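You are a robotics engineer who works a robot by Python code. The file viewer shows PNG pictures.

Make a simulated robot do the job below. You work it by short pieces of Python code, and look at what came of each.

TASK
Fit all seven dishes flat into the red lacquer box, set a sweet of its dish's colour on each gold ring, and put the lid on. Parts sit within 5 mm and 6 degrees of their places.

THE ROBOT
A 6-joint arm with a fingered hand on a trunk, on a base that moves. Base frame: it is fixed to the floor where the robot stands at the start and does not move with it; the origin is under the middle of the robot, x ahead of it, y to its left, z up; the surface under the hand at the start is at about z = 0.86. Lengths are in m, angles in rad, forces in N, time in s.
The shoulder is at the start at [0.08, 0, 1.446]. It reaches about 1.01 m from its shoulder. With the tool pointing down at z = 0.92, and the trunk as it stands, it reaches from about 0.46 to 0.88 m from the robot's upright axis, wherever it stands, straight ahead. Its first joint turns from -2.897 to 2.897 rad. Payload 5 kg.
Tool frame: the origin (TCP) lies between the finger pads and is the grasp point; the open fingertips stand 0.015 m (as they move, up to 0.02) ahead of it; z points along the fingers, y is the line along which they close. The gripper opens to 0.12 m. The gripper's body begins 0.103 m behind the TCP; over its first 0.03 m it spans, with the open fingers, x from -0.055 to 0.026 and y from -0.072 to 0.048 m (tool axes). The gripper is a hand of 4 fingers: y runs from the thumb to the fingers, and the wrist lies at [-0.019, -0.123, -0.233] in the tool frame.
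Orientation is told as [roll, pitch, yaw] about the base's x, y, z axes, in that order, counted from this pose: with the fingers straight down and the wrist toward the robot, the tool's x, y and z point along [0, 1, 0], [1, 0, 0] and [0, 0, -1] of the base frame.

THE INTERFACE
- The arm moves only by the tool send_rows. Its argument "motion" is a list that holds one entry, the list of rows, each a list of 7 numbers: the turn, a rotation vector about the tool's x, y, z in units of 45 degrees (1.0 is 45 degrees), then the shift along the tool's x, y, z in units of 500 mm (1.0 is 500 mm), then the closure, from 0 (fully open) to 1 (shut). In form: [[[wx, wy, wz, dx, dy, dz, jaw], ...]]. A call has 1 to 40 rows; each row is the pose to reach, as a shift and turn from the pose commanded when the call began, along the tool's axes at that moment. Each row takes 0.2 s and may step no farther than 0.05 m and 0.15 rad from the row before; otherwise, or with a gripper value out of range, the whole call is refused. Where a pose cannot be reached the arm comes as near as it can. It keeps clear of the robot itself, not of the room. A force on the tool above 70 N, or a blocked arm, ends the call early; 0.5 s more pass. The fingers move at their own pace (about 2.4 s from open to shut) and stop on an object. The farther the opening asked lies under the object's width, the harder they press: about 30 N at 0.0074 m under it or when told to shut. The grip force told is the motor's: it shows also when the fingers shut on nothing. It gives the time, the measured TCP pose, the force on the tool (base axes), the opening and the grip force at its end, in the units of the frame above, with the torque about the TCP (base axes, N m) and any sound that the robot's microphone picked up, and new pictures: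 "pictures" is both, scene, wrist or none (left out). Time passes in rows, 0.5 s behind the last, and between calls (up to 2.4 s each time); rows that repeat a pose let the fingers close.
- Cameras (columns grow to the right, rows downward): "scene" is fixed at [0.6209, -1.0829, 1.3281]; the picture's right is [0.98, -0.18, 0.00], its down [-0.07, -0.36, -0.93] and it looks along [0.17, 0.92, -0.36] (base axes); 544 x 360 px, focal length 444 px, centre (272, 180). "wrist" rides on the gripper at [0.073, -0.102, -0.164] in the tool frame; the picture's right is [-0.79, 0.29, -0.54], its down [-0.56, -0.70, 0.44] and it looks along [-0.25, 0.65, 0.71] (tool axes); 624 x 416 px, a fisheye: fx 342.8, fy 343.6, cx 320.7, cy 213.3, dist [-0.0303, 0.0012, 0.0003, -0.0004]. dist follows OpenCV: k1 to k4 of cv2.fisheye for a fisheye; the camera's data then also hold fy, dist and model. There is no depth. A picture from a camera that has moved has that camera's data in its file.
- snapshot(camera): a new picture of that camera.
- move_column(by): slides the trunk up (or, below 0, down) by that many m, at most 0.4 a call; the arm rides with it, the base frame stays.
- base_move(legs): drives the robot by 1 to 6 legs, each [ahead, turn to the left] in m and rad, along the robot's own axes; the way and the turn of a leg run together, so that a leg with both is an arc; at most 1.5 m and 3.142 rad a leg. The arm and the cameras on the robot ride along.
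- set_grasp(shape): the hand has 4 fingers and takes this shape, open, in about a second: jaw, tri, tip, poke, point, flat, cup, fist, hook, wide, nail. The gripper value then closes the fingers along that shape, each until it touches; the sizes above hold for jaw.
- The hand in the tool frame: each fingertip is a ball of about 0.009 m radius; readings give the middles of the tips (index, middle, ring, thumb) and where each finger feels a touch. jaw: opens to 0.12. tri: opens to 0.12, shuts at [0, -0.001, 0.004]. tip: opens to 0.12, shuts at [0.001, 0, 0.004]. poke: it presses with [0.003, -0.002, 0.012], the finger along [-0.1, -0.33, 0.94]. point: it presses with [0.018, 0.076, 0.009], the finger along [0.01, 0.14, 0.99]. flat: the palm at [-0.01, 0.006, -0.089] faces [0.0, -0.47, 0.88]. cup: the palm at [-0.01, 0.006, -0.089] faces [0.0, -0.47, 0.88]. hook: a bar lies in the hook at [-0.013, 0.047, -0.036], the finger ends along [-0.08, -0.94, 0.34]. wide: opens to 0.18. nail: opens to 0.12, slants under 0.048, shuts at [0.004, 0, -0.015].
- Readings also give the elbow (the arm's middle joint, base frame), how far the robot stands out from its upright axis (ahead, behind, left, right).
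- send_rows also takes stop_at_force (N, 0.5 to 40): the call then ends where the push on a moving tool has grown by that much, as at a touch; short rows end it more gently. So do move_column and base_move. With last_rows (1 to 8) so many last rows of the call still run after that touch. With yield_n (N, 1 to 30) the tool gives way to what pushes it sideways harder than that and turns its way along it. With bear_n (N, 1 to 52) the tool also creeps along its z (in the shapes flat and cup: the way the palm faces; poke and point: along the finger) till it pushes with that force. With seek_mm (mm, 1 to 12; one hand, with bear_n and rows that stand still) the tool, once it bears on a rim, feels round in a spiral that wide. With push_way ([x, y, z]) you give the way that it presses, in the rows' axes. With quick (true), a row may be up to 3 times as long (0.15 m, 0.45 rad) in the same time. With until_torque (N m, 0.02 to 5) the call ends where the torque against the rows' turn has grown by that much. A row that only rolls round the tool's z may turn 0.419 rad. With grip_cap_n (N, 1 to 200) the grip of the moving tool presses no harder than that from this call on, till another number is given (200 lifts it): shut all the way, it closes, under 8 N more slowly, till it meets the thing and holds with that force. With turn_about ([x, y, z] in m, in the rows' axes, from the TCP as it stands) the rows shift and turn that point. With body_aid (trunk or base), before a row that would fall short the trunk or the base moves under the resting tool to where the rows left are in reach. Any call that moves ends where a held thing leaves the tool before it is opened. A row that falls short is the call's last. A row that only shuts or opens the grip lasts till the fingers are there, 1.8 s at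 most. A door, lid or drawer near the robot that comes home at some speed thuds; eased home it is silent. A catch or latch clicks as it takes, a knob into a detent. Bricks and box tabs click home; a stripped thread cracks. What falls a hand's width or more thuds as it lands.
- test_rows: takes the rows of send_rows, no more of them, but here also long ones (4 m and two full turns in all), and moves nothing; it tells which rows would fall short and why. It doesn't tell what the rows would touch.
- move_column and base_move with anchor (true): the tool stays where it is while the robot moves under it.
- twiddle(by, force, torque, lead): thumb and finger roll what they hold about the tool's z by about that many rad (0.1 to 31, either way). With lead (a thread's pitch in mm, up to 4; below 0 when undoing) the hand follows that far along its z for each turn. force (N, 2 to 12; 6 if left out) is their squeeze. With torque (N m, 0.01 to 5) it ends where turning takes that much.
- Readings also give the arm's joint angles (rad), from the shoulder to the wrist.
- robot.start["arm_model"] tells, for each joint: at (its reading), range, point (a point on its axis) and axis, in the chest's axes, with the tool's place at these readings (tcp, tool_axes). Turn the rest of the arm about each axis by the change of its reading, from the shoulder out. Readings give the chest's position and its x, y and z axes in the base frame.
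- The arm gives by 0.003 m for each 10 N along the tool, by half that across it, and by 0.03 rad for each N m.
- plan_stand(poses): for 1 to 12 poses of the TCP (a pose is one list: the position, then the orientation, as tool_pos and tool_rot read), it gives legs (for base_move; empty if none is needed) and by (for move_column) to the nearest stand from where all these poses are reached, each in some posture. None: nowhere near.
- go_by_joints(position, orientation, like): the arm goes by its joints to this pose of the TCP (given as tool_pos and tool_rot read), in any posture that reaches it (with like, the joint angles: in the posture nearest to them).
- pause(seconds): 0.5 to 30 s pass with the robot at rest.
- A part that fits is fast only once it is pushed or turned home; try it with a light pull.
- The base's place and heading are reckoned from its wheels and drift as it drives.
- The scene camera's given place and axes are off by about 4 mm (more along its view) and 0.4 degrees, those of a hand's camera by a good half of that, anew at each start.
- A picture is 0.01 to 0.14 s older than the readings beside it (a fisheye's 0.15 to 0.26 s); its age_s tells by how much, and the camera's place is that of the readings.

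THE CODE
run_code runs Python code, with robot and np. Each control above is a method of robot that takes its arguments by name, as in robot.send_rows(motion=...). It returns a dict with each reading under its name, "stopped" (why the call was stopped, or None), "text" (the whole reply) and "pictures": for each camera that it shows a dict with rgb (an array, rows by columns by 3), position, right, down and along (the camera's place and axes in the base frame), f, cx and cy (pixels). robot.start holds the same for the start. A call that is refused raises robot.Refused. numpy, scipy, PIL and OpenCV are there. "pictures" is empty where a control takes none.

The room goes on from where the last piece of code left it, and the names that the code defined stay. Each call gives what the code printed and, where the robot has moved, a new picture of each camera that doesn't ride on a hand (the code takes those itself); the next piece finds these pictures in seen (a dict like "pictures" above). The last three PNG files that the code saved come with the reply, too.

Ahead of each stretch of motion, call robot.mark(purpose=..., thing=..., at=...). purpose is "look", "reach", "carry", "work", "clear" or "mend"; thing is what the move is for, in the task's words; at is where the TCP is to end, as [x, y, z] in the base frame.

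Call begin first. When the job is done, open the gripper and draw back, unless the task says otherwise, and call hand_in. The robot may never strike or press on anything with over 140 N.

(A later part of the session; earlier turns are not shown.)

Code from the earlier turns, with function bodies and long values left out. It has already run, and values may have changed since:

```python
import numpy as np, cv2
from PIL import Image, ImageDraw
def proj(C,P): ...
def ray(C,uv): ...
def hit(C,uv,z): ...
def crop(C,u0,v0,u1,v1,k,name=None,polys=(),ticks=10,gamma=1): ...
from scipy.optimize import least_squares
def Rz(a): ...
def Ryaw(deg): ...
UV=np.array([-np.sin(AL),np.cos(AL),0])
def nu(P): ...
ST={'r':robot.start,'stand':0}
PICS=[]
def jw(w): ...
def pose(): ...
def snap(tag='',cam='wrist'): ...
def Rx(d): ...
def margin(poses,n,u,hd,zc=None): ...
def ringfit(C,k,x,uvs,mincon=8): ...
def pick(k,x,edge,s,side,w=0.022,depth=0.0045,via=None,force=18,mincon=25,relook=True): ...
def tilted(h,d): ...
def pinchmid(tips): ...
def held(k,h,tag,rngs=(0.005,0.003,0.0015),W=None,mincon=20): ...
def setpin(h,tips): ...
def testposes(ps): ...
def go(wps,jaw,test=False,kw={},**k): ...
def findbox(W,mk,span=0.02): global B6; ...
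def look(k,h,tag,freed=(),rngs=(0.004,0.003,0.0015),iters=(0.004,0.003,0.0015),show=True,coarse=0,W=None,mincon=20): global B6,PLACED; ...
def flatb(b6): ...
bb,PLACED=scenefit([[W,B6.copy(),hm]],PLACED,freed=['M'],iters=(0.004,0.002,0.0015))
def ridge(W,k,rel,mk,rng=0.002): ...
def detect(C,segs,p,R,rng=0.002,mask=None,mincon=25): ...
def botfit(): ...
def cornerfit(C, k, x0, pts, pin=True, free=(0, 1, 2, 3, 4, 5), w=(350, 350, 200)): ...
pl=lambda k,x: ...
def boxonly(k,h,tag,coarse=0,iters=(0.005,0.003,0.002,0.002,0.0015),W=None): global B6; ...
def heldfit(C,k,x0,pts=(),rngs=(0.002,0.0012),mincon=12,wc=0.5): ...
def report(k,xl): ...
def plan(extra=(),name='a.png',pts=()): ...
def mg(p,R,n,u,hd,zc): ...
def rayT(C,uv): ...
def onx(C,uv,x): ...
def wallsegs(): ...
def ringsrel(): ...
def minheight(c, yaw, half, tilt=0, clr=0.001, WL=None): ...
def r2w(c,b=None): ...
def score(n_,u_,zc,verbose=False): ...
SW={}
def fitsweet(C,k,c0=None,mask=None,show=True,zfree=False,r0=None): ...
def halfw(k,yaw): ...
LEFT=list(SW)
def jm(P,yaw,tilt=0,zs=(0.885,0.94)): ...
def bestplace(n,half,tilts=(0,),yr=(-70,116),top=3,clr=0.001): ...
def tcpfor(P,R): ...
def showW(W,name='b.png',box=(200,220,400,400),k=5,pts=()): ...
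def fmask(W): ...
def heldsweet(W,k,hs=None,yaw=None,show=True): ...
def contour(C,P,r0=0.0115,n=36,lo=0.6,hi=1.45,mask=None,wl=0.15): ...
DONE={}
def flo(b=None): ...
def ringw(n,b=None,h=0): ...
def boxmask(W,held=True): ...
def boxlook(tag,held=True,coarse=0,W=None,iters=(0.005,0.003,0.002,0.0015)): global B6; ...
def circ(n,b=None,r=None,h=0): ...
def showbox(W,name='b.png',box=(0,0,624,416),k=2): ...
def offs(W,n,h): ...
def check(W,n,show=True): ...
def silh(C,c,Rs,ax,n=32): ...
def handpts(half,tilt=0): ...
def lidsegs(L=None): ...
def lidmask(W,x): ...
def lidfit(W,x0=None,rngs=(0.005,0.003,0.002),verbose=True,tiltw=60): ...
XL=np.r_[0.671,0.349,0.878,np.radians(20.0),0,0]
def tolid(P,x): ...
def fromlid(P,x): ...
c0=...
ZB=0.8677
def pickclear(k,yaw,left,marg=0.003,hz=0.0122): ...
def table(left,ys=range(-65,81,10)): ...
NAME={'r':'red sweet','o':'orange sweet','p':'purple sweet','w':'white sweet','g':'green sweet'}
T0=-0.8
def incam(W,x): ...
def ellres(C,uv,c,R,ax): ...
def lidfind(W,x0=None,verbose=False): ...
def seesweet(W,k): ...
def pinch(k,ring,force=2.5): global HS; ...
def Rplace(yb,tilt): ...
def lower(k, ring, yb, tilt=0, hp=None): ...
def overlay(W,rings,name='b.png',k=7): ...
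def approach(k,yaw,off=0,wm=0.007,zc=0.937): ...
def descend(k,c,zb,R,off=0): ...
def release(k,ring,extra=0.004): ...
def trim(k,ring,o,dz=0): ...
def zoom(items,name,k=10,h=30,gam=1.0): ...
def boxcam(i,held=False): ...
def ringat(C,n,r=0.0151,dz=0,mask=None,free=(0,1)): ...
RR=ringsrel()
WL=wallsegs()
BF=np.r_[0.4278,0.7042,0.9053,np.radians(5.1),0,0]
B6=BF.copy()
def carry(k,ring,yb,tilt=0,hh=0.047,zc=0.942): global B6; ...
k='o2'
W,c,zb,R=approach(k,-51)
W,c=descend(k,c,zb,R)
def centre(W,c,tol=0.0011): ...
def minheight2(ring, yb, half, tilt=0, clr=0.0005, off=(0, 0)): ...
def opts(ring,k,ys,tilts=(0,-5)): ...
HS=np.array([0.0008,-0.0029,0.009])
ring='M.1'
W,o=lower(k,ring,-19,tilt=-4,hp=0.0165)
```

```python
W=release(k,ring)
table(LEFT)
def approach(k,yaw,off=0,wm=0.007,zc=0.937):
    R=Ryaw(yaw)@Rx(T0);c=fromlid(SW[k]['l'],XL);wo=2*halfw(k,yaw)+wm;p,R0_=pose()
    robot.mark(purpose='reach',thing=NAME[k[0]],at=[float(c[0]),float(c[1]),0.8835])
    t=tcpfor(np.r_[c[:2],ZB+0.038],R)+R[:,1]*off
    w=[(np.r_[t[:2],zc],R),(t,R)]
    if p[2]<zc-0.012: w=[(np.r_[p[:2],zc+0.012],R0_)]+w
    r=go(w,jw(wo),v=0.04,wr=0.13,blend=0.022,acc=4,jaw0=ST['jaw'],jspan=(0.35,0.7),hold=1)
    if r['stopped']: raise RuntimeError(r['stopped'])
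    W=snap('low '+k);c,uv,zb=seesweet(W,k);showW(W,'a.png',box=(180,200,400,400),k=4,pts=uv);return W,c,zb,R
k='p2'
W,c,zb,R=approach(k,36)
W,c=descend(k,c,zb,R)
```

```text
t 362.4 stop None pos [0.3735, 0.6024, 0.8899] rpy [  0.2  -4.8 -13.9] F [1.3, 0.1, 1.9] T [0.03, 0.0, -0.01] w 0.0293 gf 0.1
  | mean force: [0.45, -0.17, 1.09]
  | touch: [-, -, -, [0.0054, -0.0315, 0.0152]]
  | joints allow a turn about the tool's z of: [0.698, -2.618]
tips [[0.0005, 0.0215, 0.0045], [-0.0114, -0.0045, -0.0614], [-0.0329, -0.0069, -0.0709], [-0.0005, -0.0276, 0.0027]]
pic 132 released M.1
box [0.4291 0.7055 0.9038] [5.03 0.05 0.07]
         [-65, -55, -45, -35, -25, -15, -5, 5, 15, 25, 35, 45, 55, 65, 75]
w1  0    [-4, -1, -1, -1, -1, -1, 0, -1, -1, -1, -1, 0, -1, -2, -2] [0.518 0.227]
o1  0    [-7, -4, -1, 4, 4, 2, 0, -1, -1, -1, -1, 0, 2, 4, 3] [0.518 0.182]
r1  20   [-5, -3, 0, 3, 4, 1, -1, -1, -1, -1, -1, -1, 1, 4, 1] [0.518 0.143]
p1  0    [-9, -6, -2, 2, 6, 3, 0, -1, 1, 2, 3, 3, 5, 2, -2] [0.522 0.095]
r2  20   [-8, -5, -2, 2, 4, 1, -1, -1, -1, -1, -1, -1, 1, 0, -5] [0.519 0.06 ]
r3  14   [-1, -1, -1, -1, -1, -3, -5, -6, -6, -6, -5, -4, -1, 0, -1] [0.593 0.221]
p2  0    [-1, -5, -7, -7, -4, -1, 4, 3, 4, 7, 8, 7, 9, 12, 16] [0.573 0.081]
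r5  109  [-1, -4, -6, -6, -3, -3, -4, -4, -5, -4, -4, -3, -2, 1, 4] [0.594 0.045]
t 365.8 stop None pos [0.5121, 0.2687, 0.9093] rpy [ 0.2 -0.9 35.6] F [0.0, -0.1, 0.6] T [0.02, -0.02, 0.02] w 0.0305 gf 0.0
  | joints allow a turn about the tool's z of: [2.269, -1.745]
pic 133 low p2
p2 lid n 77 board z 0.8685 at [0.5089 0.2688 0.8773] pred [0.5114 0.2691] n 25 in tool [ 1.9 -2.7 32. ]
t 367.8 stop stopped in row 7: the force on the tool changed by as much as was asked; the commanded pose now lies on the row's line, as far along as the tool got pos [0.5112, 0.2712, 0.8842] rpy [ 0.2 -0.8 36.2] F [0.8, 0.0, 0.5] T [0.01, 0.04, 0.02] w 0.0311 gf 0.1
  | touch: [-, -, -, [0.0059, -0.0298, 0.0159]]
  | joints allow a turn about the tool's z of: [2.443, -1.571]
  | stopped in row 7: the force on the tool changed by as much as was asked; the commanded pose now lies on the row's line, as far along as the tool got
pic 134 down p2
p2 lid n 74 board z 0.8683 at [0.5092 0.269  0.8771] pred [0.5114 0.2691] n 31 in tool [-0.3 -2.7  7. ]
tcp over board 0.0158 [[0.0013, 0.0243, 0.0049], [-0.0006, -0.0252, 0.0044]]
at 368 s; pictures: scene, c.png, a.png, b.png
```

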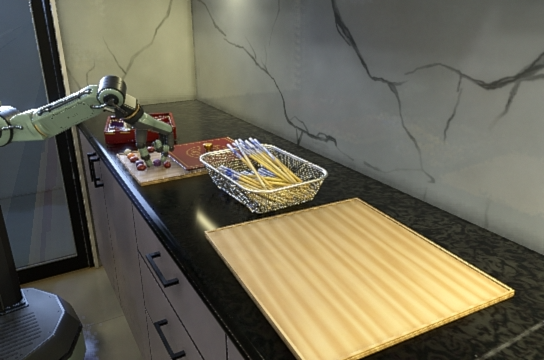

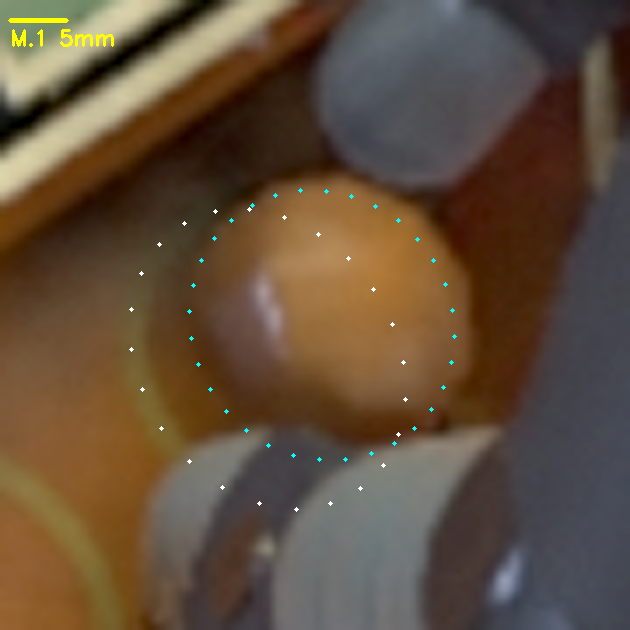

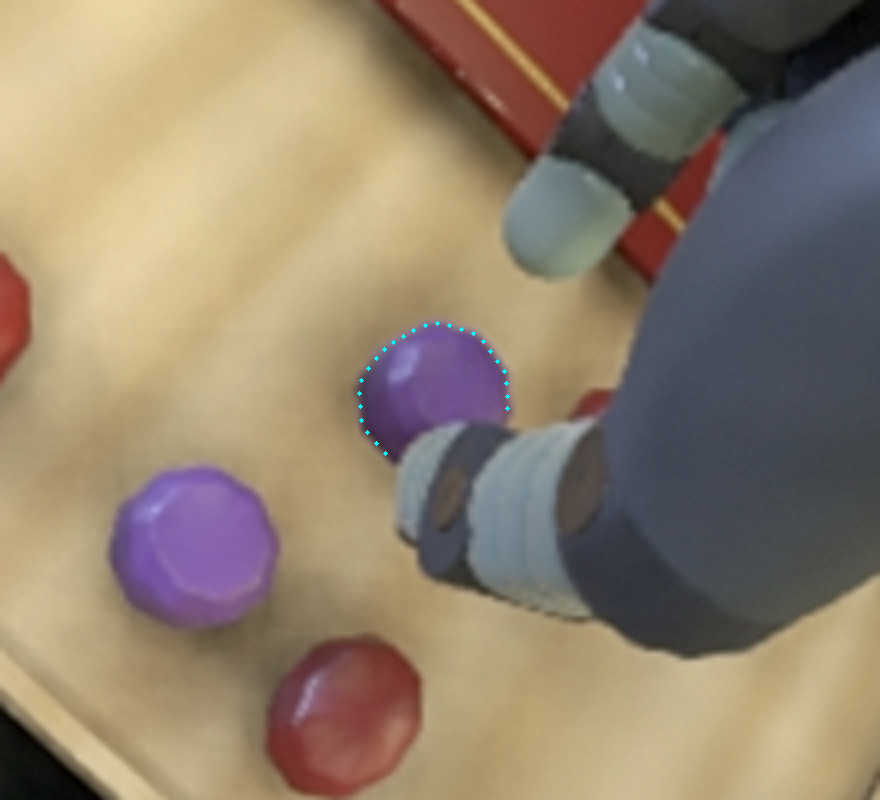

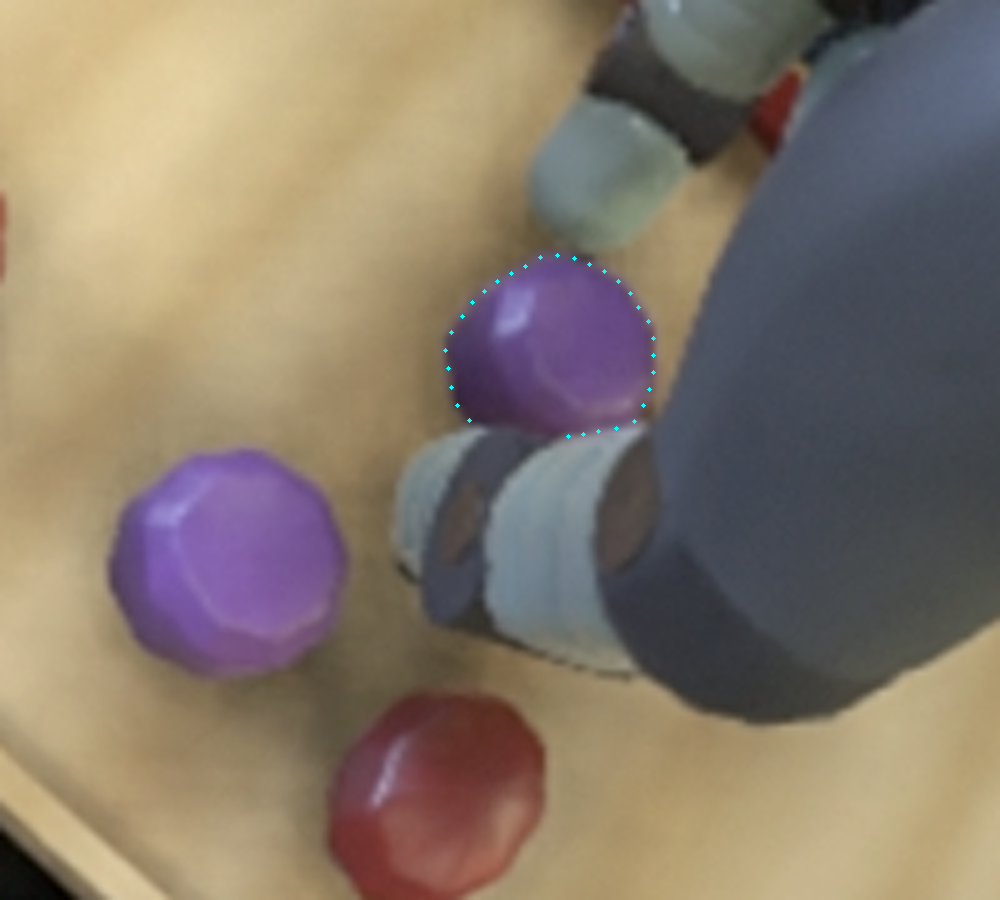

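```python
centre(W,c)
r=pinch('p2','P.0')
opts('P.0',k,np.arange(102,123,3.0));opts('P.1',k,np.arange(102,123,3.0),tilts=(0,-3))
```

```text
t 369.1 stop None pos [0.5111, 0.2711, 0.8841] rpy [ 0.2 -0.8 36.2] F [-0.9, 0.0, 0.8] T [-0.03, -0.01, 0.01] w 0.0202 gf 2.3
  | mean force: [-0.18, 0.14, 0.82]
  | touch: [[-0.0001, 0.0118, 0.0055], -, -, [0.0002, -0.0126, 0.0059]]
  | joints allow a turn about the tool's z of: [2.443, -1.571]
tips [[0.0022, 0.0189, 0.0053], [-0.0103, -0.0045, -0.06], [-0.0331, -0.0076, -0.0697], [-0.0003, -0.0188, 0.0039]]
t 370.4 stop None pos [0.5096, 0.2707, 0.8976] rpy [ 0.2 -0.9 36.2] F [0.2, 0.0, -0.2] T [0.01, -0.01, 0.03] w 0.0211 gf 2.3
  | touch: [[0.0004, 0.0123, 0.0048], -, -, [-0.001, -0.0108, 0.0041]]
  | joints allow a turn about the tool's z of: [2.443, -1.571]
pic 135 lifted p2
held p2 [-1.7 -0.2  9.9] n 23 mad 0.44 mid [0.2 0.  3.4]
HS [-1.  -1.1  8.4] [-0.4 -2.   6.9]
P.0 tilt 0 [(102.0, 22, 24, 0.27), (105.0, 20, 22, 0.26), (108.0, 17, 20, 0.24), (111.0, 12, 16, 0.22), (114.0, 15, 19, 0.2), (117.0, 20, 25, 0.18), (120.0, 25, 29, 0.17)]
P.0 tilt -5 [(102.0, 19, 22, 0.31), (105.0, 17, 19, 0.29), (108.0, 14, 16, 0.27), (111.0, 14, 14, 0.25), (114.0, 14, 14, 0.23), (117.0, 14, 18, 0.21), (120.0, 18, 24, 0.19)]
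P.1 tilt 0 [(102.0, 24, 27, 0.19), (105.0, 22, 25, 0.18), (108.0, 20, 23, 0.16), (111.0, 17, 20, 0.14), (114.0, 15, 20, 0.12), (117.0, 21, 25, 0.1), (120.0, 25, 30, 0.08)]
P.1 tilt -3 [(102.0, 25, 28, 0.22), (105.0, 24, 26, 0.2), (108.0, 22, 24, 0.17), (111.0, 19, 22, 0.15), (114.0, 16, 19, 0.13), (117.0, 18, 22, 0.11), (120.0, 22, 27, 0.09)]
at 370 s; pictures: scene, b.png
```

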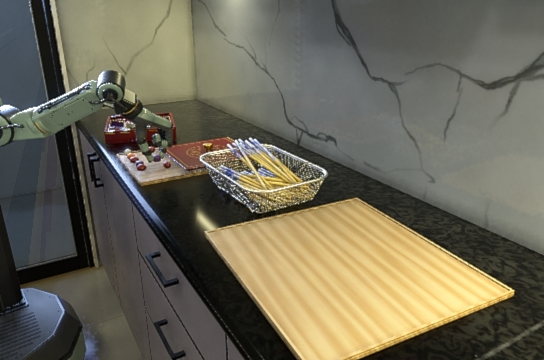

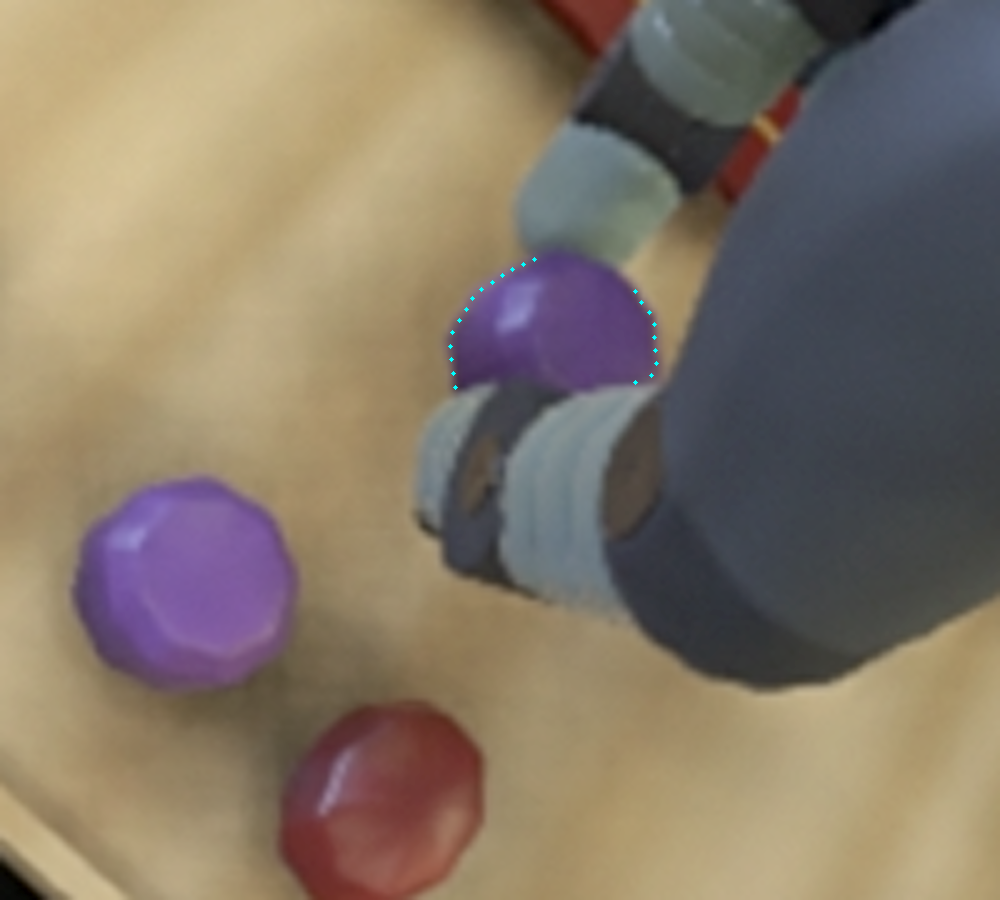

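```python
HS=np.array([-0.0008,-0.0006,0.0078]);ring='P.0'
W=carry(k,ring,111.5,tilt=-3.5,zc=0.938);W,o=lower(k,ring,111.5,tilt=-3.5,hp=0.0165)
```

```text
t 371.5 stop stopped in row 4: the held thing left the tool; the commanded pose is now the measured one pos [0.5093, 0.2745, 0.9217] rpy [ 0.2 -1.1 36.8] F [0.1, 0.5, -0.3] T [-0.01, 0.01, 0.02] w 0.0075 gf 0.0
  | joints allow a turn about the tool's z of: [2.269, -1.222]
  | stopped in row 4: the held thing left the tool; the commanded pose is now the measured one
pic 136 over P.0
box [0.4242 0.7015 0.9053] [ 6.18 -0.59 -0.03]
Traceback (most recent call last):
  File "code170", line 2, in <module>
    W=carry(k,ring,111.5,tilt=-3.5,zc=0.938);W,o=lower(k,ring,111.5,tilt=-3.5,hp=0.0165)
                                                 ~~~~~^^^^^^^^^^^^^^^^^^^^^^^^^^^^^^^^^^
  File "code150", line 11, in lower
    r=go(w,1.0,v=0.006,blend=0.006,acc=1,hold=1,kw=dict(stop_at_force=3))
  File "code59", line 4, in go
    rows=mkrows(wps,jaw,**k);t=robot.test_rows(motion=[rows])['text'].split('\n')[0]
                               ~~~~~~~~~~~~~~~^^^^^^^^^^^^^^^
Refused: the rows must be a list of 1 to 40 entries
at 372 s; pictures: scene, a.png
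```

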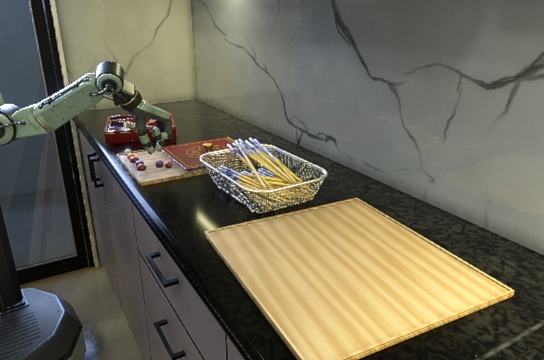

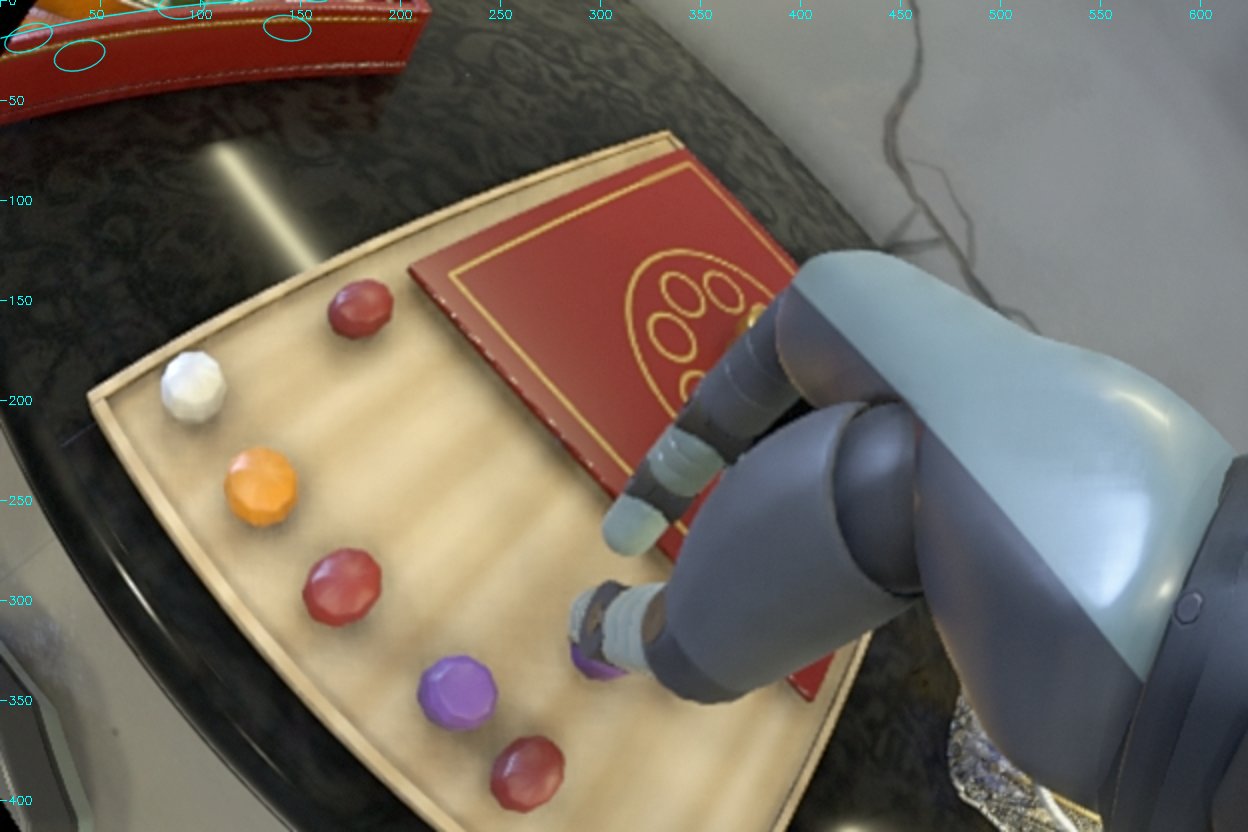

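```python
B6=BF.copy()
W=PICS[136];S=snap('scene p2',cam='scene');crop(S,115,135,185,185,14,'b.png',ticks=5)
crop(W,260,280,350,360,10,'a.png',ticks=10,gamma=0.8)
x,o=lidfind(W,verbose=True)
c0=hit(W,np.array([303.,321.]),x[2]-0.0103+0.0088);c,uv=fitsweet(W,'p2',c0=c0,mask=fmask(W));print(tolid(c,x),SW['p2']['l'],nu(c))
```

```text
pic 137 scene p2
[0.6701 0.3485 0.8785] [20.11  0.06  0.11] n 73 mad px 0.07 edges mm {1: (8, 0.04), 2: (18, 0.01), 3: (9, 0.0), 4: (14, -0.01), 5: (24, -0.15)}
Traceback (most recent call last):
  File "code171", line 5, in <module>
    c0=hit(W,np.array([303.,321.]),x[2]-0.0103+0.0088);c,uv=fitsweet(W,'p2',c0=c0,mask=fmask(W));print(tolid(c,x),SW['p2']['l'],nu(c))
                                                            ~~~~~~~~^^^^^^^^^^^^^^^^^^^^^^^^^^^^
  File "code125", line 5, in fitsweet
    uv=contour(C,c0,r0=0.0118,lo=0.7 if it else 0.5,hi=1.35 if it else 1.5,mask=mask)
  File "code136", line 7, in contour
    ins=np.array([q for q in ins if mask is None or not mask(q,None)]);own=np.median(samp(ins),0)
                                                                                     ~~~~^^^^^
  File "code136", line 5, in <lambda>
    samp=lambda uv:np.stack([map_coordinates(lab[...,k],[uv[:,1],uv[:,0]],order=1) for k in range(3)],1)*[wl,1,1]
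                                                         ~~^^^^^
IndexError: too many indices for array: array is 1-dimensional, but 2 were indexed
at 372 s; pictures: b.png, a.png
```

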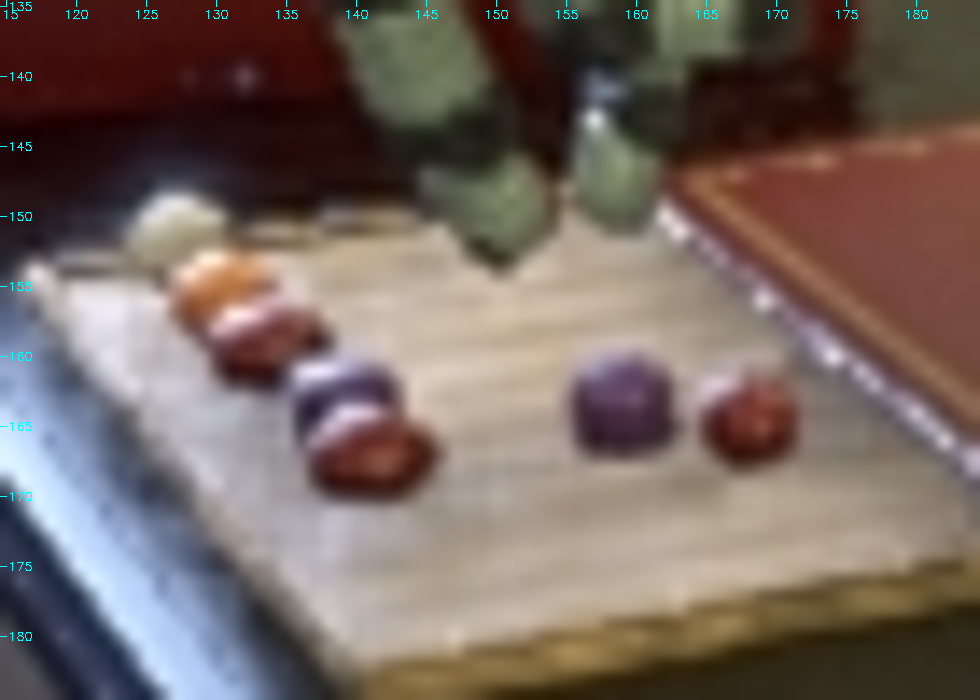

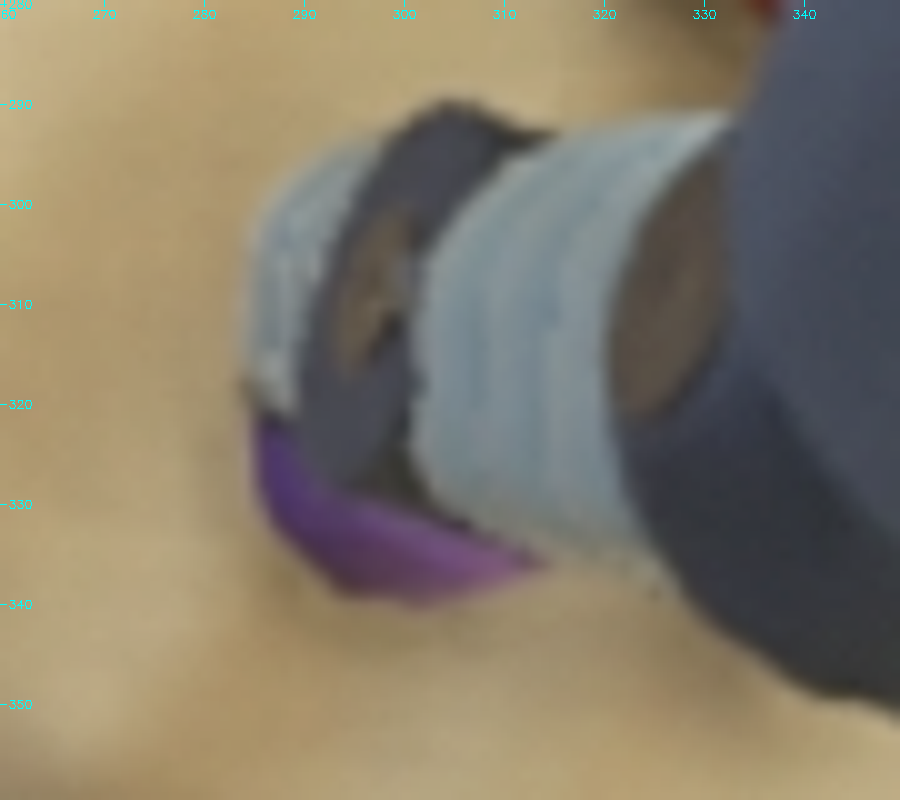

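```python
W=PICS[136];uv=np.array([(285,323),(286,329),(289,334.5),(293.5,339),(301,339.7),(307,338.5),(313,336.5)],float);s=SW['p2']
z=x[2]-0.0103+s['h'];r=least_squares(lambda y:ellres(W,uv,np.r_[y,z],np.eye(3),s['ax']),c0[:2],x_scale=0.001);l=tolid(np.r_[r.x,z],x);print(l,s['l'])
print(hit(S,np.array([158.9,163.3]),0.876)-hit(S,np.array([156.3,161.5]),0.876),r.x-fromlid(s['l'],x)[:2])
s['l']=np.r_[l[:2],s['l'][2]];s['c']=fromlid(s['l'],XL);table(['p2','r5','r2','p1'],range(30,86,5))
_carry=carry
def carry(k,ring,yb,tilt=0,hh=0.047,zc=0.942):
    global B6
    B6=BF.copy();Rp=Rplace(yb,tilt);hv=ringw(ring,BF,hh)-Rp@HS;p,R=pose()
    r=go([(np.r_[p[:2],zc],R),(np.r_[hv[:2],max(zc,hv[2]+0.012)],Rp),(hv,Rp)],1.0,v=0.04,wr=0.12,blend=0.035,acc=5,hold=2)
    if r['stopped']: raise RuntimeError(r['stopped'])
    W=boxlook('over '+ring);showbox(W,'a.png');return W
def flatview(W,c,z,name='c.png',half=0.018,res=0.00006):
    g=np.arange(-half,half,res);X,Y=np.meshgrid(c[0]+g,c[1]-g);uv=proj(W,np.stack([X,Y,np.full_like(X,z)],-1).reshape(-1,3)).astype(np.float32).reshape(len(g),len(g),2)
    im=cv2.remap(W['rgb'],uv[...,0],uv[...,1],cv2.INTER_CUBIC);im=(255*(im/255.)**0.9).astype(np.uint8);m=len(g)//2
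    for a in range(0,360,10):
        e=np.array([np.cos(np.radians(a)),-np.sin(np.radians(a))]);cv2.line(im,tuple(int(v) for v in m+e*m*0.9),tuple(int(v) for v in m+e*m*0.97),(0,255,255),1)
        if a%30==0: cv2.putText(im,str(a),tuple(int(v) for v in m+e*m*0.82-[12,-4]),0,0.45,(0,255,255),1)
    cv2.circle(im,(m,m),2,(255,255,0),-1)
    if name: Image.fromarray(im).save(name)
    return im
W=PICS[134];x_,o=lidfind(W);Image.fromarray(np.hstack([flatview(W,np.array([0.5092,0.269]),0.8683+0.018,None),flatview(W,fromlid(SW['p1']['l'],x_),0.8683+0.018,None)])).save('c.png')
```

```text
[-0.17798203 -0.03430267 -0.00171364] [-0.17678283 -0.02033615 -0.0015    ]
[ 0.00884951 -0.01900366  0.        ] [ 0.00367451 -0.0135274 ]
         [30, 35, 40, 45, 50, 55, 60, 65, 70, 75, 80, 85]
p2  0    [4, 4, 5, 6, 8, 10, 12, 14, 16, 16, 14, 13] [0.572 0.067]
r5  109  [-4, -4, -4, -3, -2, -2, -1, 1, 2, 4, 6, 8] [0.594 0.045]
r2  20   [-1, -1, -1, -1, 0, 1, 2, 0, -2, -5, -7, -9] [0.519 0.06 ]
p1  0    [2, 3, 3, 3, 4, 5, 4, 2, 0, -2, -4, -5] [0.522 0.095]
at 372 s; pictures: c.png
```

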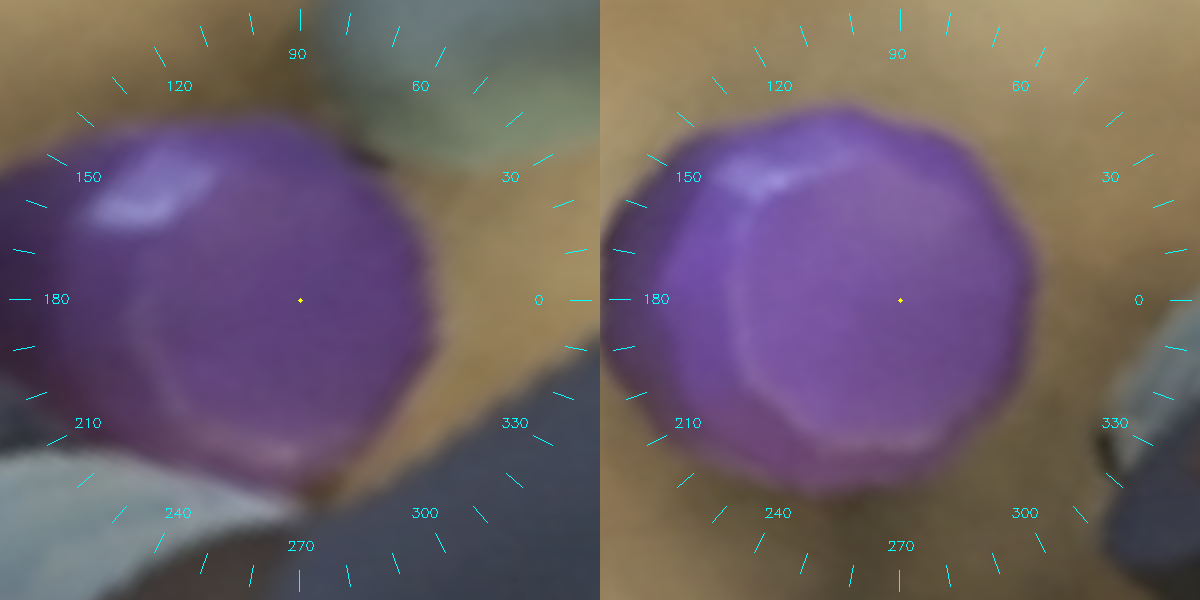

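```python
def phase(W,k,c0=None):
    s=SW[k]
    if c0 is None:
        x,o=lidfind(W);c0=fromlid(s['l'],x if len(o)>45 else XL)
    q=proj(W,c0)
    if not(22<q[0]<600 and 22<q[1]<396) or fmask(W)(q): return None
    c,_=fitsweet(W,k,c0=c0,mask=fmask(W),show=False);uv=contour(W,c,r0=0.0118,lo=0.7,hi=1.35,mask=fmask(W),n=120)
    Rs=Rz(s['yaw']);D=ray(W,uv)@Rs/s['ax'];o=(W['position']-c)@Rs/s['ax'];t=-(D@o)/(D*D).sum(1);X=o+D*t[:,None]
    res=(np.linalg.norm(X,axis=1)-1)*11.5;az=np.arctan2(X[:,1],X[:,0])
    out=[]
    for m in (8,9,10,12):
        A=np.stack([np.ones_like(az)]+[f(j*az) for j in (1,2,3,m) for f in (np.cos,np.sin)],1);w=np.ones(len(az))
        for it in range(4):
            co=np.linalg.lstsq(A*w[:,None],res*w,rcond=None)[0];w=1/np.sqrt(1+((res-A@co)/0.3)**2)
        out.append((m,round(float(np.hypot(*co[-2:])),2),round(float(np.degrees(np.arctan2(co[-1],co[-2])/m+s['yaw'])%(360/m)),1)))
    return len(uv),out
l_new=SW['p2']['l'].copy()
for kk in ('p1','o1','w1','r1'):
    for i in (89,104,105,111,112,114,133,134,136):
        try: ph=phase(PICS[i],kk)
        except Exception as e: ph=None
        if ph and ph[0]>70: print(kk,i,ph)
print('p2 before',phase(PICS[134],'p2',np.array([0.5092,0.269,0.8771])),phase(PICS[128],'p2',fromlid([-0.1768,-0.0203,-0.0015],lidfind(PICS[128])[0])))
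```

```text
p1 89 (120, [(8, 0.01, 1.1), (9, 0.2, 17.5), (10, 0.05, 24.0), (12, 0.08, 18.2)])
p1 111 (77, [(8, 0.08, 17.4), (9, 0.06, 22.0), (10, 0.14, 10.0), (12, 0.06, 6.9)])
p1 114 (116, [(8, 0.09, 11.7), (9, 0.08, 4.1), (10, 0.13, 7.3), (12, 0.01, 2.9)])
p1 133 (113, [(8, 0.11, 5.1), (9, 0.15, 14.2), (10, 0.03, 10.6), (12, 0.03, 5.3)])
p1 134 (115, [(8, 0.28, 4.4), (9, 0.13, 13.8), (10, 0.06, 18.7), (12, 0.05, 26.0)])
p1 136 (120, [(8, 0.04, 19.2), (9, 0.13, 12.1), (10, 0.15, 13.8), (12, 0.07, 29.0)])
o1 89 (102, [(8, 0.03, 18.3), (9, 0.08, 2.7), (10, 0.08, 1.0), (12, 0.01, 8.0)])
o1 104 (77, [(8, 0.09, 43.1), (9, 0.11, 6.5), (10, 0.15, 18.5), (12, 0.04, 18.2)])
o1 111 (118, [(8, 0.05, 33.5), (9, 0.17, 1.6), (10, 0.08, 28.8), (12, 0.03, 18.5)])
o1 112 (120, [(8, 0.09, 34.7), (9, 0.17, 2.0), (10, 0.1, 26.3), (12, 0.0, 17.7)])
o1 114 (120, [(8, 0.08, 37.4), (9, 0.13, 1.6), (10, 0.1, 21.5), (12, 0.02, 23.9)])
o1 133 (114, [(8, 0.07, 23.7), (9, 0.15, 2.5), (10, 0.13, 33.1), (12, 0.04, 16.3)])
o1 134 (114, [(8, 0.07, 25.9), (9, 0.14, 2.4), (10, 0.15, 34.0), (12, 0.03, 15.7)])
o1 136 (111, [(8, 0.05, 26.8), (9, 0.15, 2.5), (10, 0.12, 33.0), (12, 0.03, 13.0)])
w1 89 (111, [(8, 0.09, 33.0), (9, 0.17, 31.8), (10, 0.06, 28.5), (12, 0.04, 15.1)])
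w1 104 (93, [(8, 0.12, 32.2), (9, 0.06, 28.8), (10, 0.21, 7.5), (12, 0.13, 21.0)])
w1 111 (120, [(8, 0.06, 13.9), (9, 0.18, 30.0), (10, 0.08, 20.6), (12, 0.01, 13.8)])
w1 112 (120, [(8, 0.15, 16.6), (9, 0.16, 28.4), (10, 0.09, 16.1), (12, 0.04, 26.8)])
w1 114 (120, [(8, 0.09, 20.2), (9, 0.2, 30.5), (10, 0.08, 14.3), (12, 0.02, 10.0)])
w1 133 (118, [(8, 0.07, 13.7), (9, 0.06, 16.9), (10, 0.04, 1.9), (12, 0.11, 14.6)])
w1 134 (107, [(8, 0.15, 5.2), (9, 0.22, 22.1), (10, 0.24, 8.3), (12, 0.08, 2.6)])
w1 136 (110, [(8, 0.08, 5.0), (9, 0.14, 24.8), (10, 0.11, 19.7), (12, 0.07, 11.0)])
r1 89 (113, [(8, 0.08, 24.4), (9, 0.07, 4.5), (10, 0.09, 0.3), (12, 0.02, 22.8)])
r1 111 (120, [(8, 0.08, 38.5), (9, 0.13, 1.9), (10, 0.1, 23.2), (12, 0.05, 10.8)])
r1 112 (120, [(8, 0.13, 40.1), (9, 0.13, 1.0), (10, 0.17, 23.4), (12, 0.05, 16.7)])
r1 114 (120, [(8, 0.12, 42.6), (9, 0.09, 4.4), (10, 0.14, 23.8), (12, 0.05, 10.0)])
r1 133 (120, [(8, 0.05, 27.2), (9, 0.18, 1.9), (10, 0.06, 33.2), (12, 0.02, 2.0)])
r1 134 (120, [(8, 0.09, 28.8), (9, 0.18, 2.4), (10, 0.1, 30.6), (12, 0.02, 5.4)])
r1 136 (120, [(8, 0.05, 28.7), (9, 0.19, 1.4), (10, 0.06, 30.3), (12, 0.02, 8.7)])
p2 before (100, [(8, 0.1, 19.5), (9, 0.12, 25.7), (10, 0.1, 32.9), (12, 0.02, 9.8)]) (120, [(8, 0.07, 3.8), (9, 0.13, 30.9), (10, 0.15, 23.3), (12, 0.04, 20.8)])
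at 372 s; pictures: none, as the robot has not moved
```

```python
k='p2';yaw=64;R=Ryaw(yaw)@Rx(T0);c=fromlid(SW[k]['l'],XL)
robot.mark(purpose='mend',thing='purple sweet',at=[float(c[0]),float(c[1]),0.8835])
t=tcpfor(np.r_[c[:2],ZB+0.036],R)
go([(t,R)],jw(0.032),v=0.015,wr=0.1,acc=2,jaw0=jw(0.010),jspan=(0,0.6),hold=2)
W=snap('low p2');c,uv,zb=seesweet(W,k);showW(W,'a.png',box=(180,200,400,400),k=4,pts=uv)
print(phase(W,k,c));flatview(W,c,zb+0.016)
```

```text
t 373.5 stop None pos [0.5152, 0.2577, 0.909] rpy [-0.1 -1.  63.7] F [-0.2, -0.2, 0.0] T [0.02, -0.03, -0.01] w 0.0264 gf 0.1
  | mean force: [0.17, 0.1, 0.16]
  | joints allow a turn about the tool's z of: [2.793, -1.047]
pic 138 low p2
p2 lid n 0 board z 0.8677 at [0.5163 0.254  0.8765] pred [0.5155 0.2559] n 24 in tool [-1.6 -2.9 31.7]
(80, [(8, 0.03, 11.0), (9, 0.17, 27.0), (10, 0.17, 1.1), (12, 0.03, 28.6)])
at 374 s; pictures: scene, a.png, c.png
```

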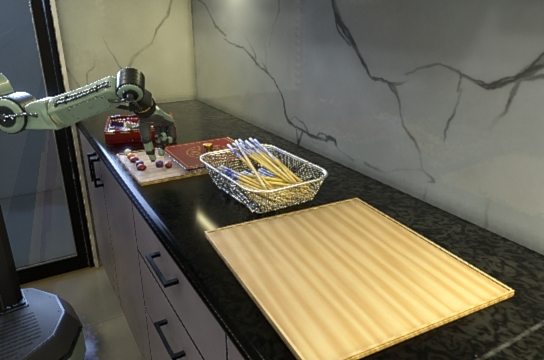

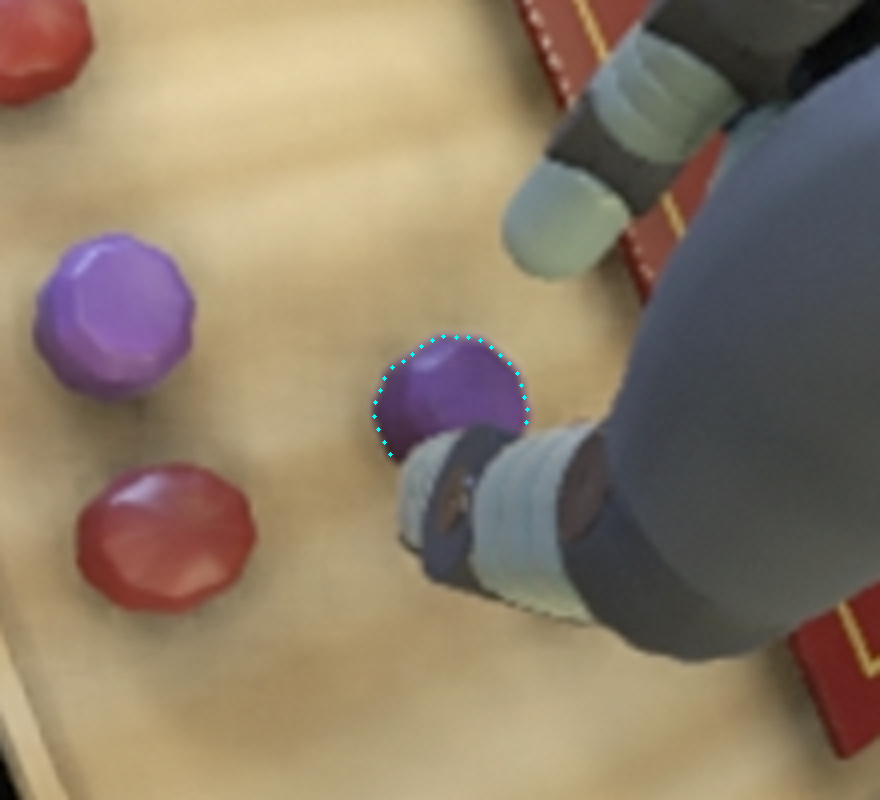

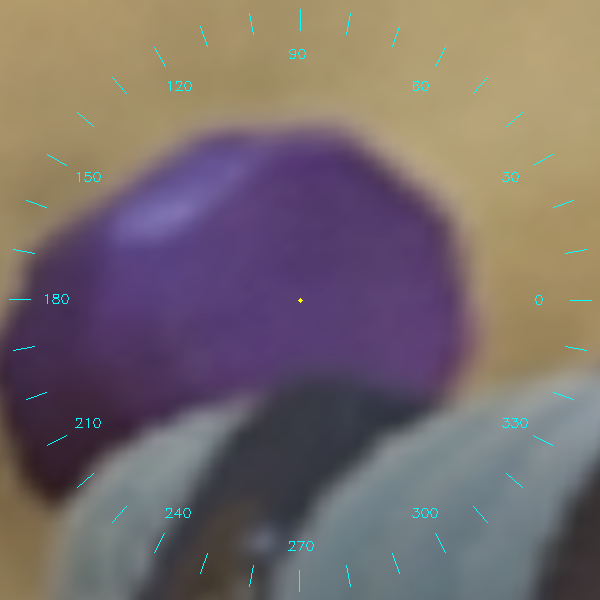

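```python
def seesweet(W,k,zb=None):
    s=SW[k];x,o=lidfind(W);n=len(o)
    if n>45: c0=fromlid(s['l'],x);zb=c0[2]-s['h']
    else: zb=ZB if zb is None else zb;c0=np.r_[s['c'][:2],zb+s['h']]
    c,uv=fitsweet(W,k,c0=c0,mask=fmask(W),show=False)
    print(k,'lid n',n,'board z %.4f'%zb,'at',np.round(c,4),'pred',np.round(c0[:2],4),'n',len(uv),'in tool',np.round((c-W['tp'])@W['tR']*1e3,1));s['c']=c
    return c,uv,zb
def descend(k,c,zb,R,off=0):
    t=tcpfor(np.r_[c[:2],zb+0.0113],R)+R[:,1]*off-R[:,0]*0.0003
    r=go([(t+[0,0,0.014],R),(t-[0,0,0.0025],R)],ST['jaw'],v=0.006,wr=0.08,blend=0.005,acc=1,hold=1,kw=dict(stop_at_force=3))
    W=snap('down '+k);c,uv,zb=seesweet(W,k,W['tp'][2]-0.0158);showW(W,pts=uv);print('tcp over board %.4f'%(W['tp'][2]-zb),W['tips'][[0,3]].tolist());return W,c
def centre(W,c,tol=0.0008,x0=0.0009):
    d=(c-W['tp'])@W['tR'];e=np.array([d[0]-x0,np.clip(d[1]+0.0018,-0.0015,0.0015),0])
    if abs(e[0])>tol:
        p,R=pose();v=R@e;v[2]=0;go([(p+v,R)],ST['jaw'],v=0.003,acc=1,hold=1);W=snap('centred');c,uv,zb=seesweet(W,k,W['tp'][2]-0.0158);showW(W,pts=uv)
    return W,c
W,c=descend(k,c,zb,Ryaw(72)@Rx(T0))
W,c=centre(W,c)
```

```text
t 375.5 stop stopped in row 7: the force on the tool changed by as much as was asked; the commanded pose now lies on the row's line, as far along as the tool got pos [0.5163, 0.2537, 0.8836] rpy [-0.1 -0.4 71.7] F [0.4, -0.2, 1.0] T [-0.02, 0.0, 0.04] w 0.0311 gf 0.1
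  | touch: [-, -, -, [0.0041, -0.0315, 0.0158]]
  | joints allow a turn about the tool's z of: [3.142, -0.698]
  | stopped in row 7: the force on the tool changed by as much as was asked; the commanded pose now lies on the row's line, as far along as the tool got
pic 139 down p2
p2 lid n 0 board z 0.8679 at [0.5158 0.2536 0.8767] pred [0.5163 0.254 ] n 31 in tool [ 0.9 -0.5  7. ]
tcp over board 0.0158 [[0.0017, 0.0253, 0.0054], [-0.0001, -0.0258, 0.0037]]
at 375 s; pictures: scene, b.png
```

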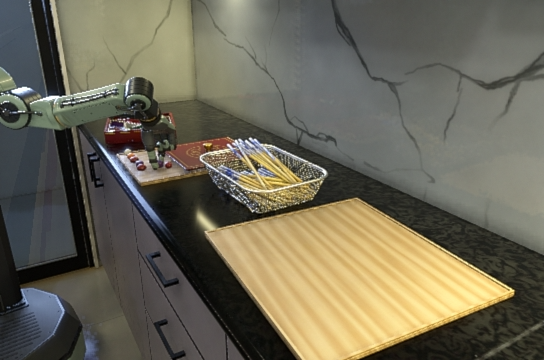

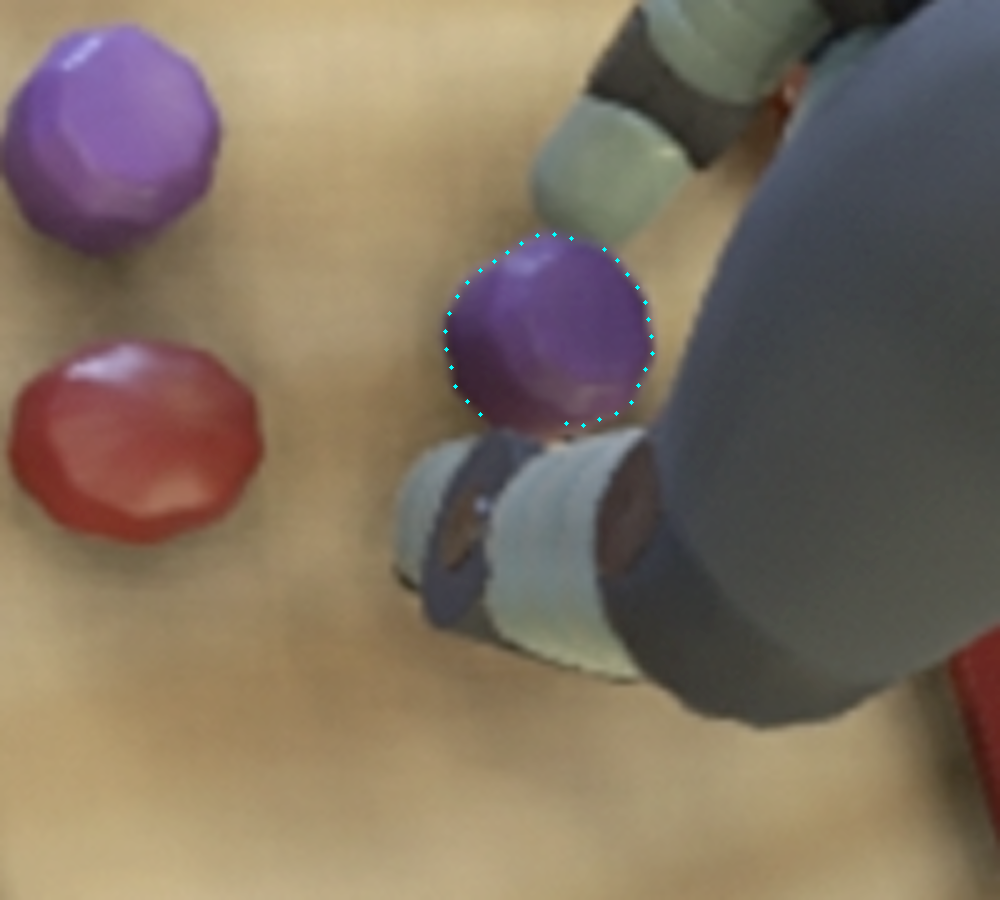

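```python
r=pinch('p2','P.0')
if not r['stopped']:
    p,R=pose()
    r=go([(np.r_[p[:2]+UV[:2]*0.02,0.905],R),(np.r_[p[:2]+UV[:2]*0.08,0.908],R)],1.0,v=0.02,blend=0.012,acc=3,hold=1)
    W=snap('creep p2');h,uv=heldsweet(W,k,hs=HS);showW(W,'a.png',pts=uv)
```

```text
t 376.7 stop None pos [0.5163, 0.2539, 0.8838] rpy [-0.1 -0.5 71.7] F [0.7, 0.3, 1.0] T [0.05, -0.02, -0.03] w 0.0156 gf 2.3
  | mean force: [0.03, 0.32, 1.0]
  | touch: [[0.0006, 0.0126, 0.0091], -, -, [-0.001, -0.0124, 0.0047]]
  | joints allow a turn about the tool's z of: [3.142, -0.698]
tips [[0.0012, 0.0174, 0.0057], [-0.0112, -0.0034, -0.0607], [-0.0326, -0.0086, -0.0686], [-0.0011, -0.0199, 0.0034]]
t 377.8 stop None pos [0.5178, 0.253, 0.8964] rpy [-0.1 -0.5 71.7] F [0.1, 0.2, -0.1] T [0.02, 0.01, 0.01] w 0.0155 gf 2.7
  | touch: [[-0.0004, 0.0117, 0.0059], -, -, [-0.001, -0.0124, 0.0046]]
  | joints allow a turn about the tool's z of: [3.142, -0.873]
pic 140 lifted p2
held p2 [ 0.1 -2.6  9. ] n 24 mad 0.61 mid [ 0.6 -2.   5.1]
HS [ 0.5 -3.2  7.9] [ 1.  -3.8  6.9]
t 379.7 stop None pos [0.4902, 0.3281, 0.9077] rpy [-0.1 -0.4 71.7] F [0.5, 0.3, 0.2] T [0.01, 0.0, 0.02] w 0.0156 gf 2.6
  | touch: [[0.0002, 0.0108, 0.0063], -, -, [-0.002, -0.0116, 0.0036]]
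  | joints allow a turn about the tool's z of: [2.793, -0.524]
pic 141 creep p2
held p2 [ 0.  -2.6  9. ] n 24 mad 0.56 mid [ 0.6 -2.   5.1]
at 380 s; pictures: scene, b.png, a.png
```

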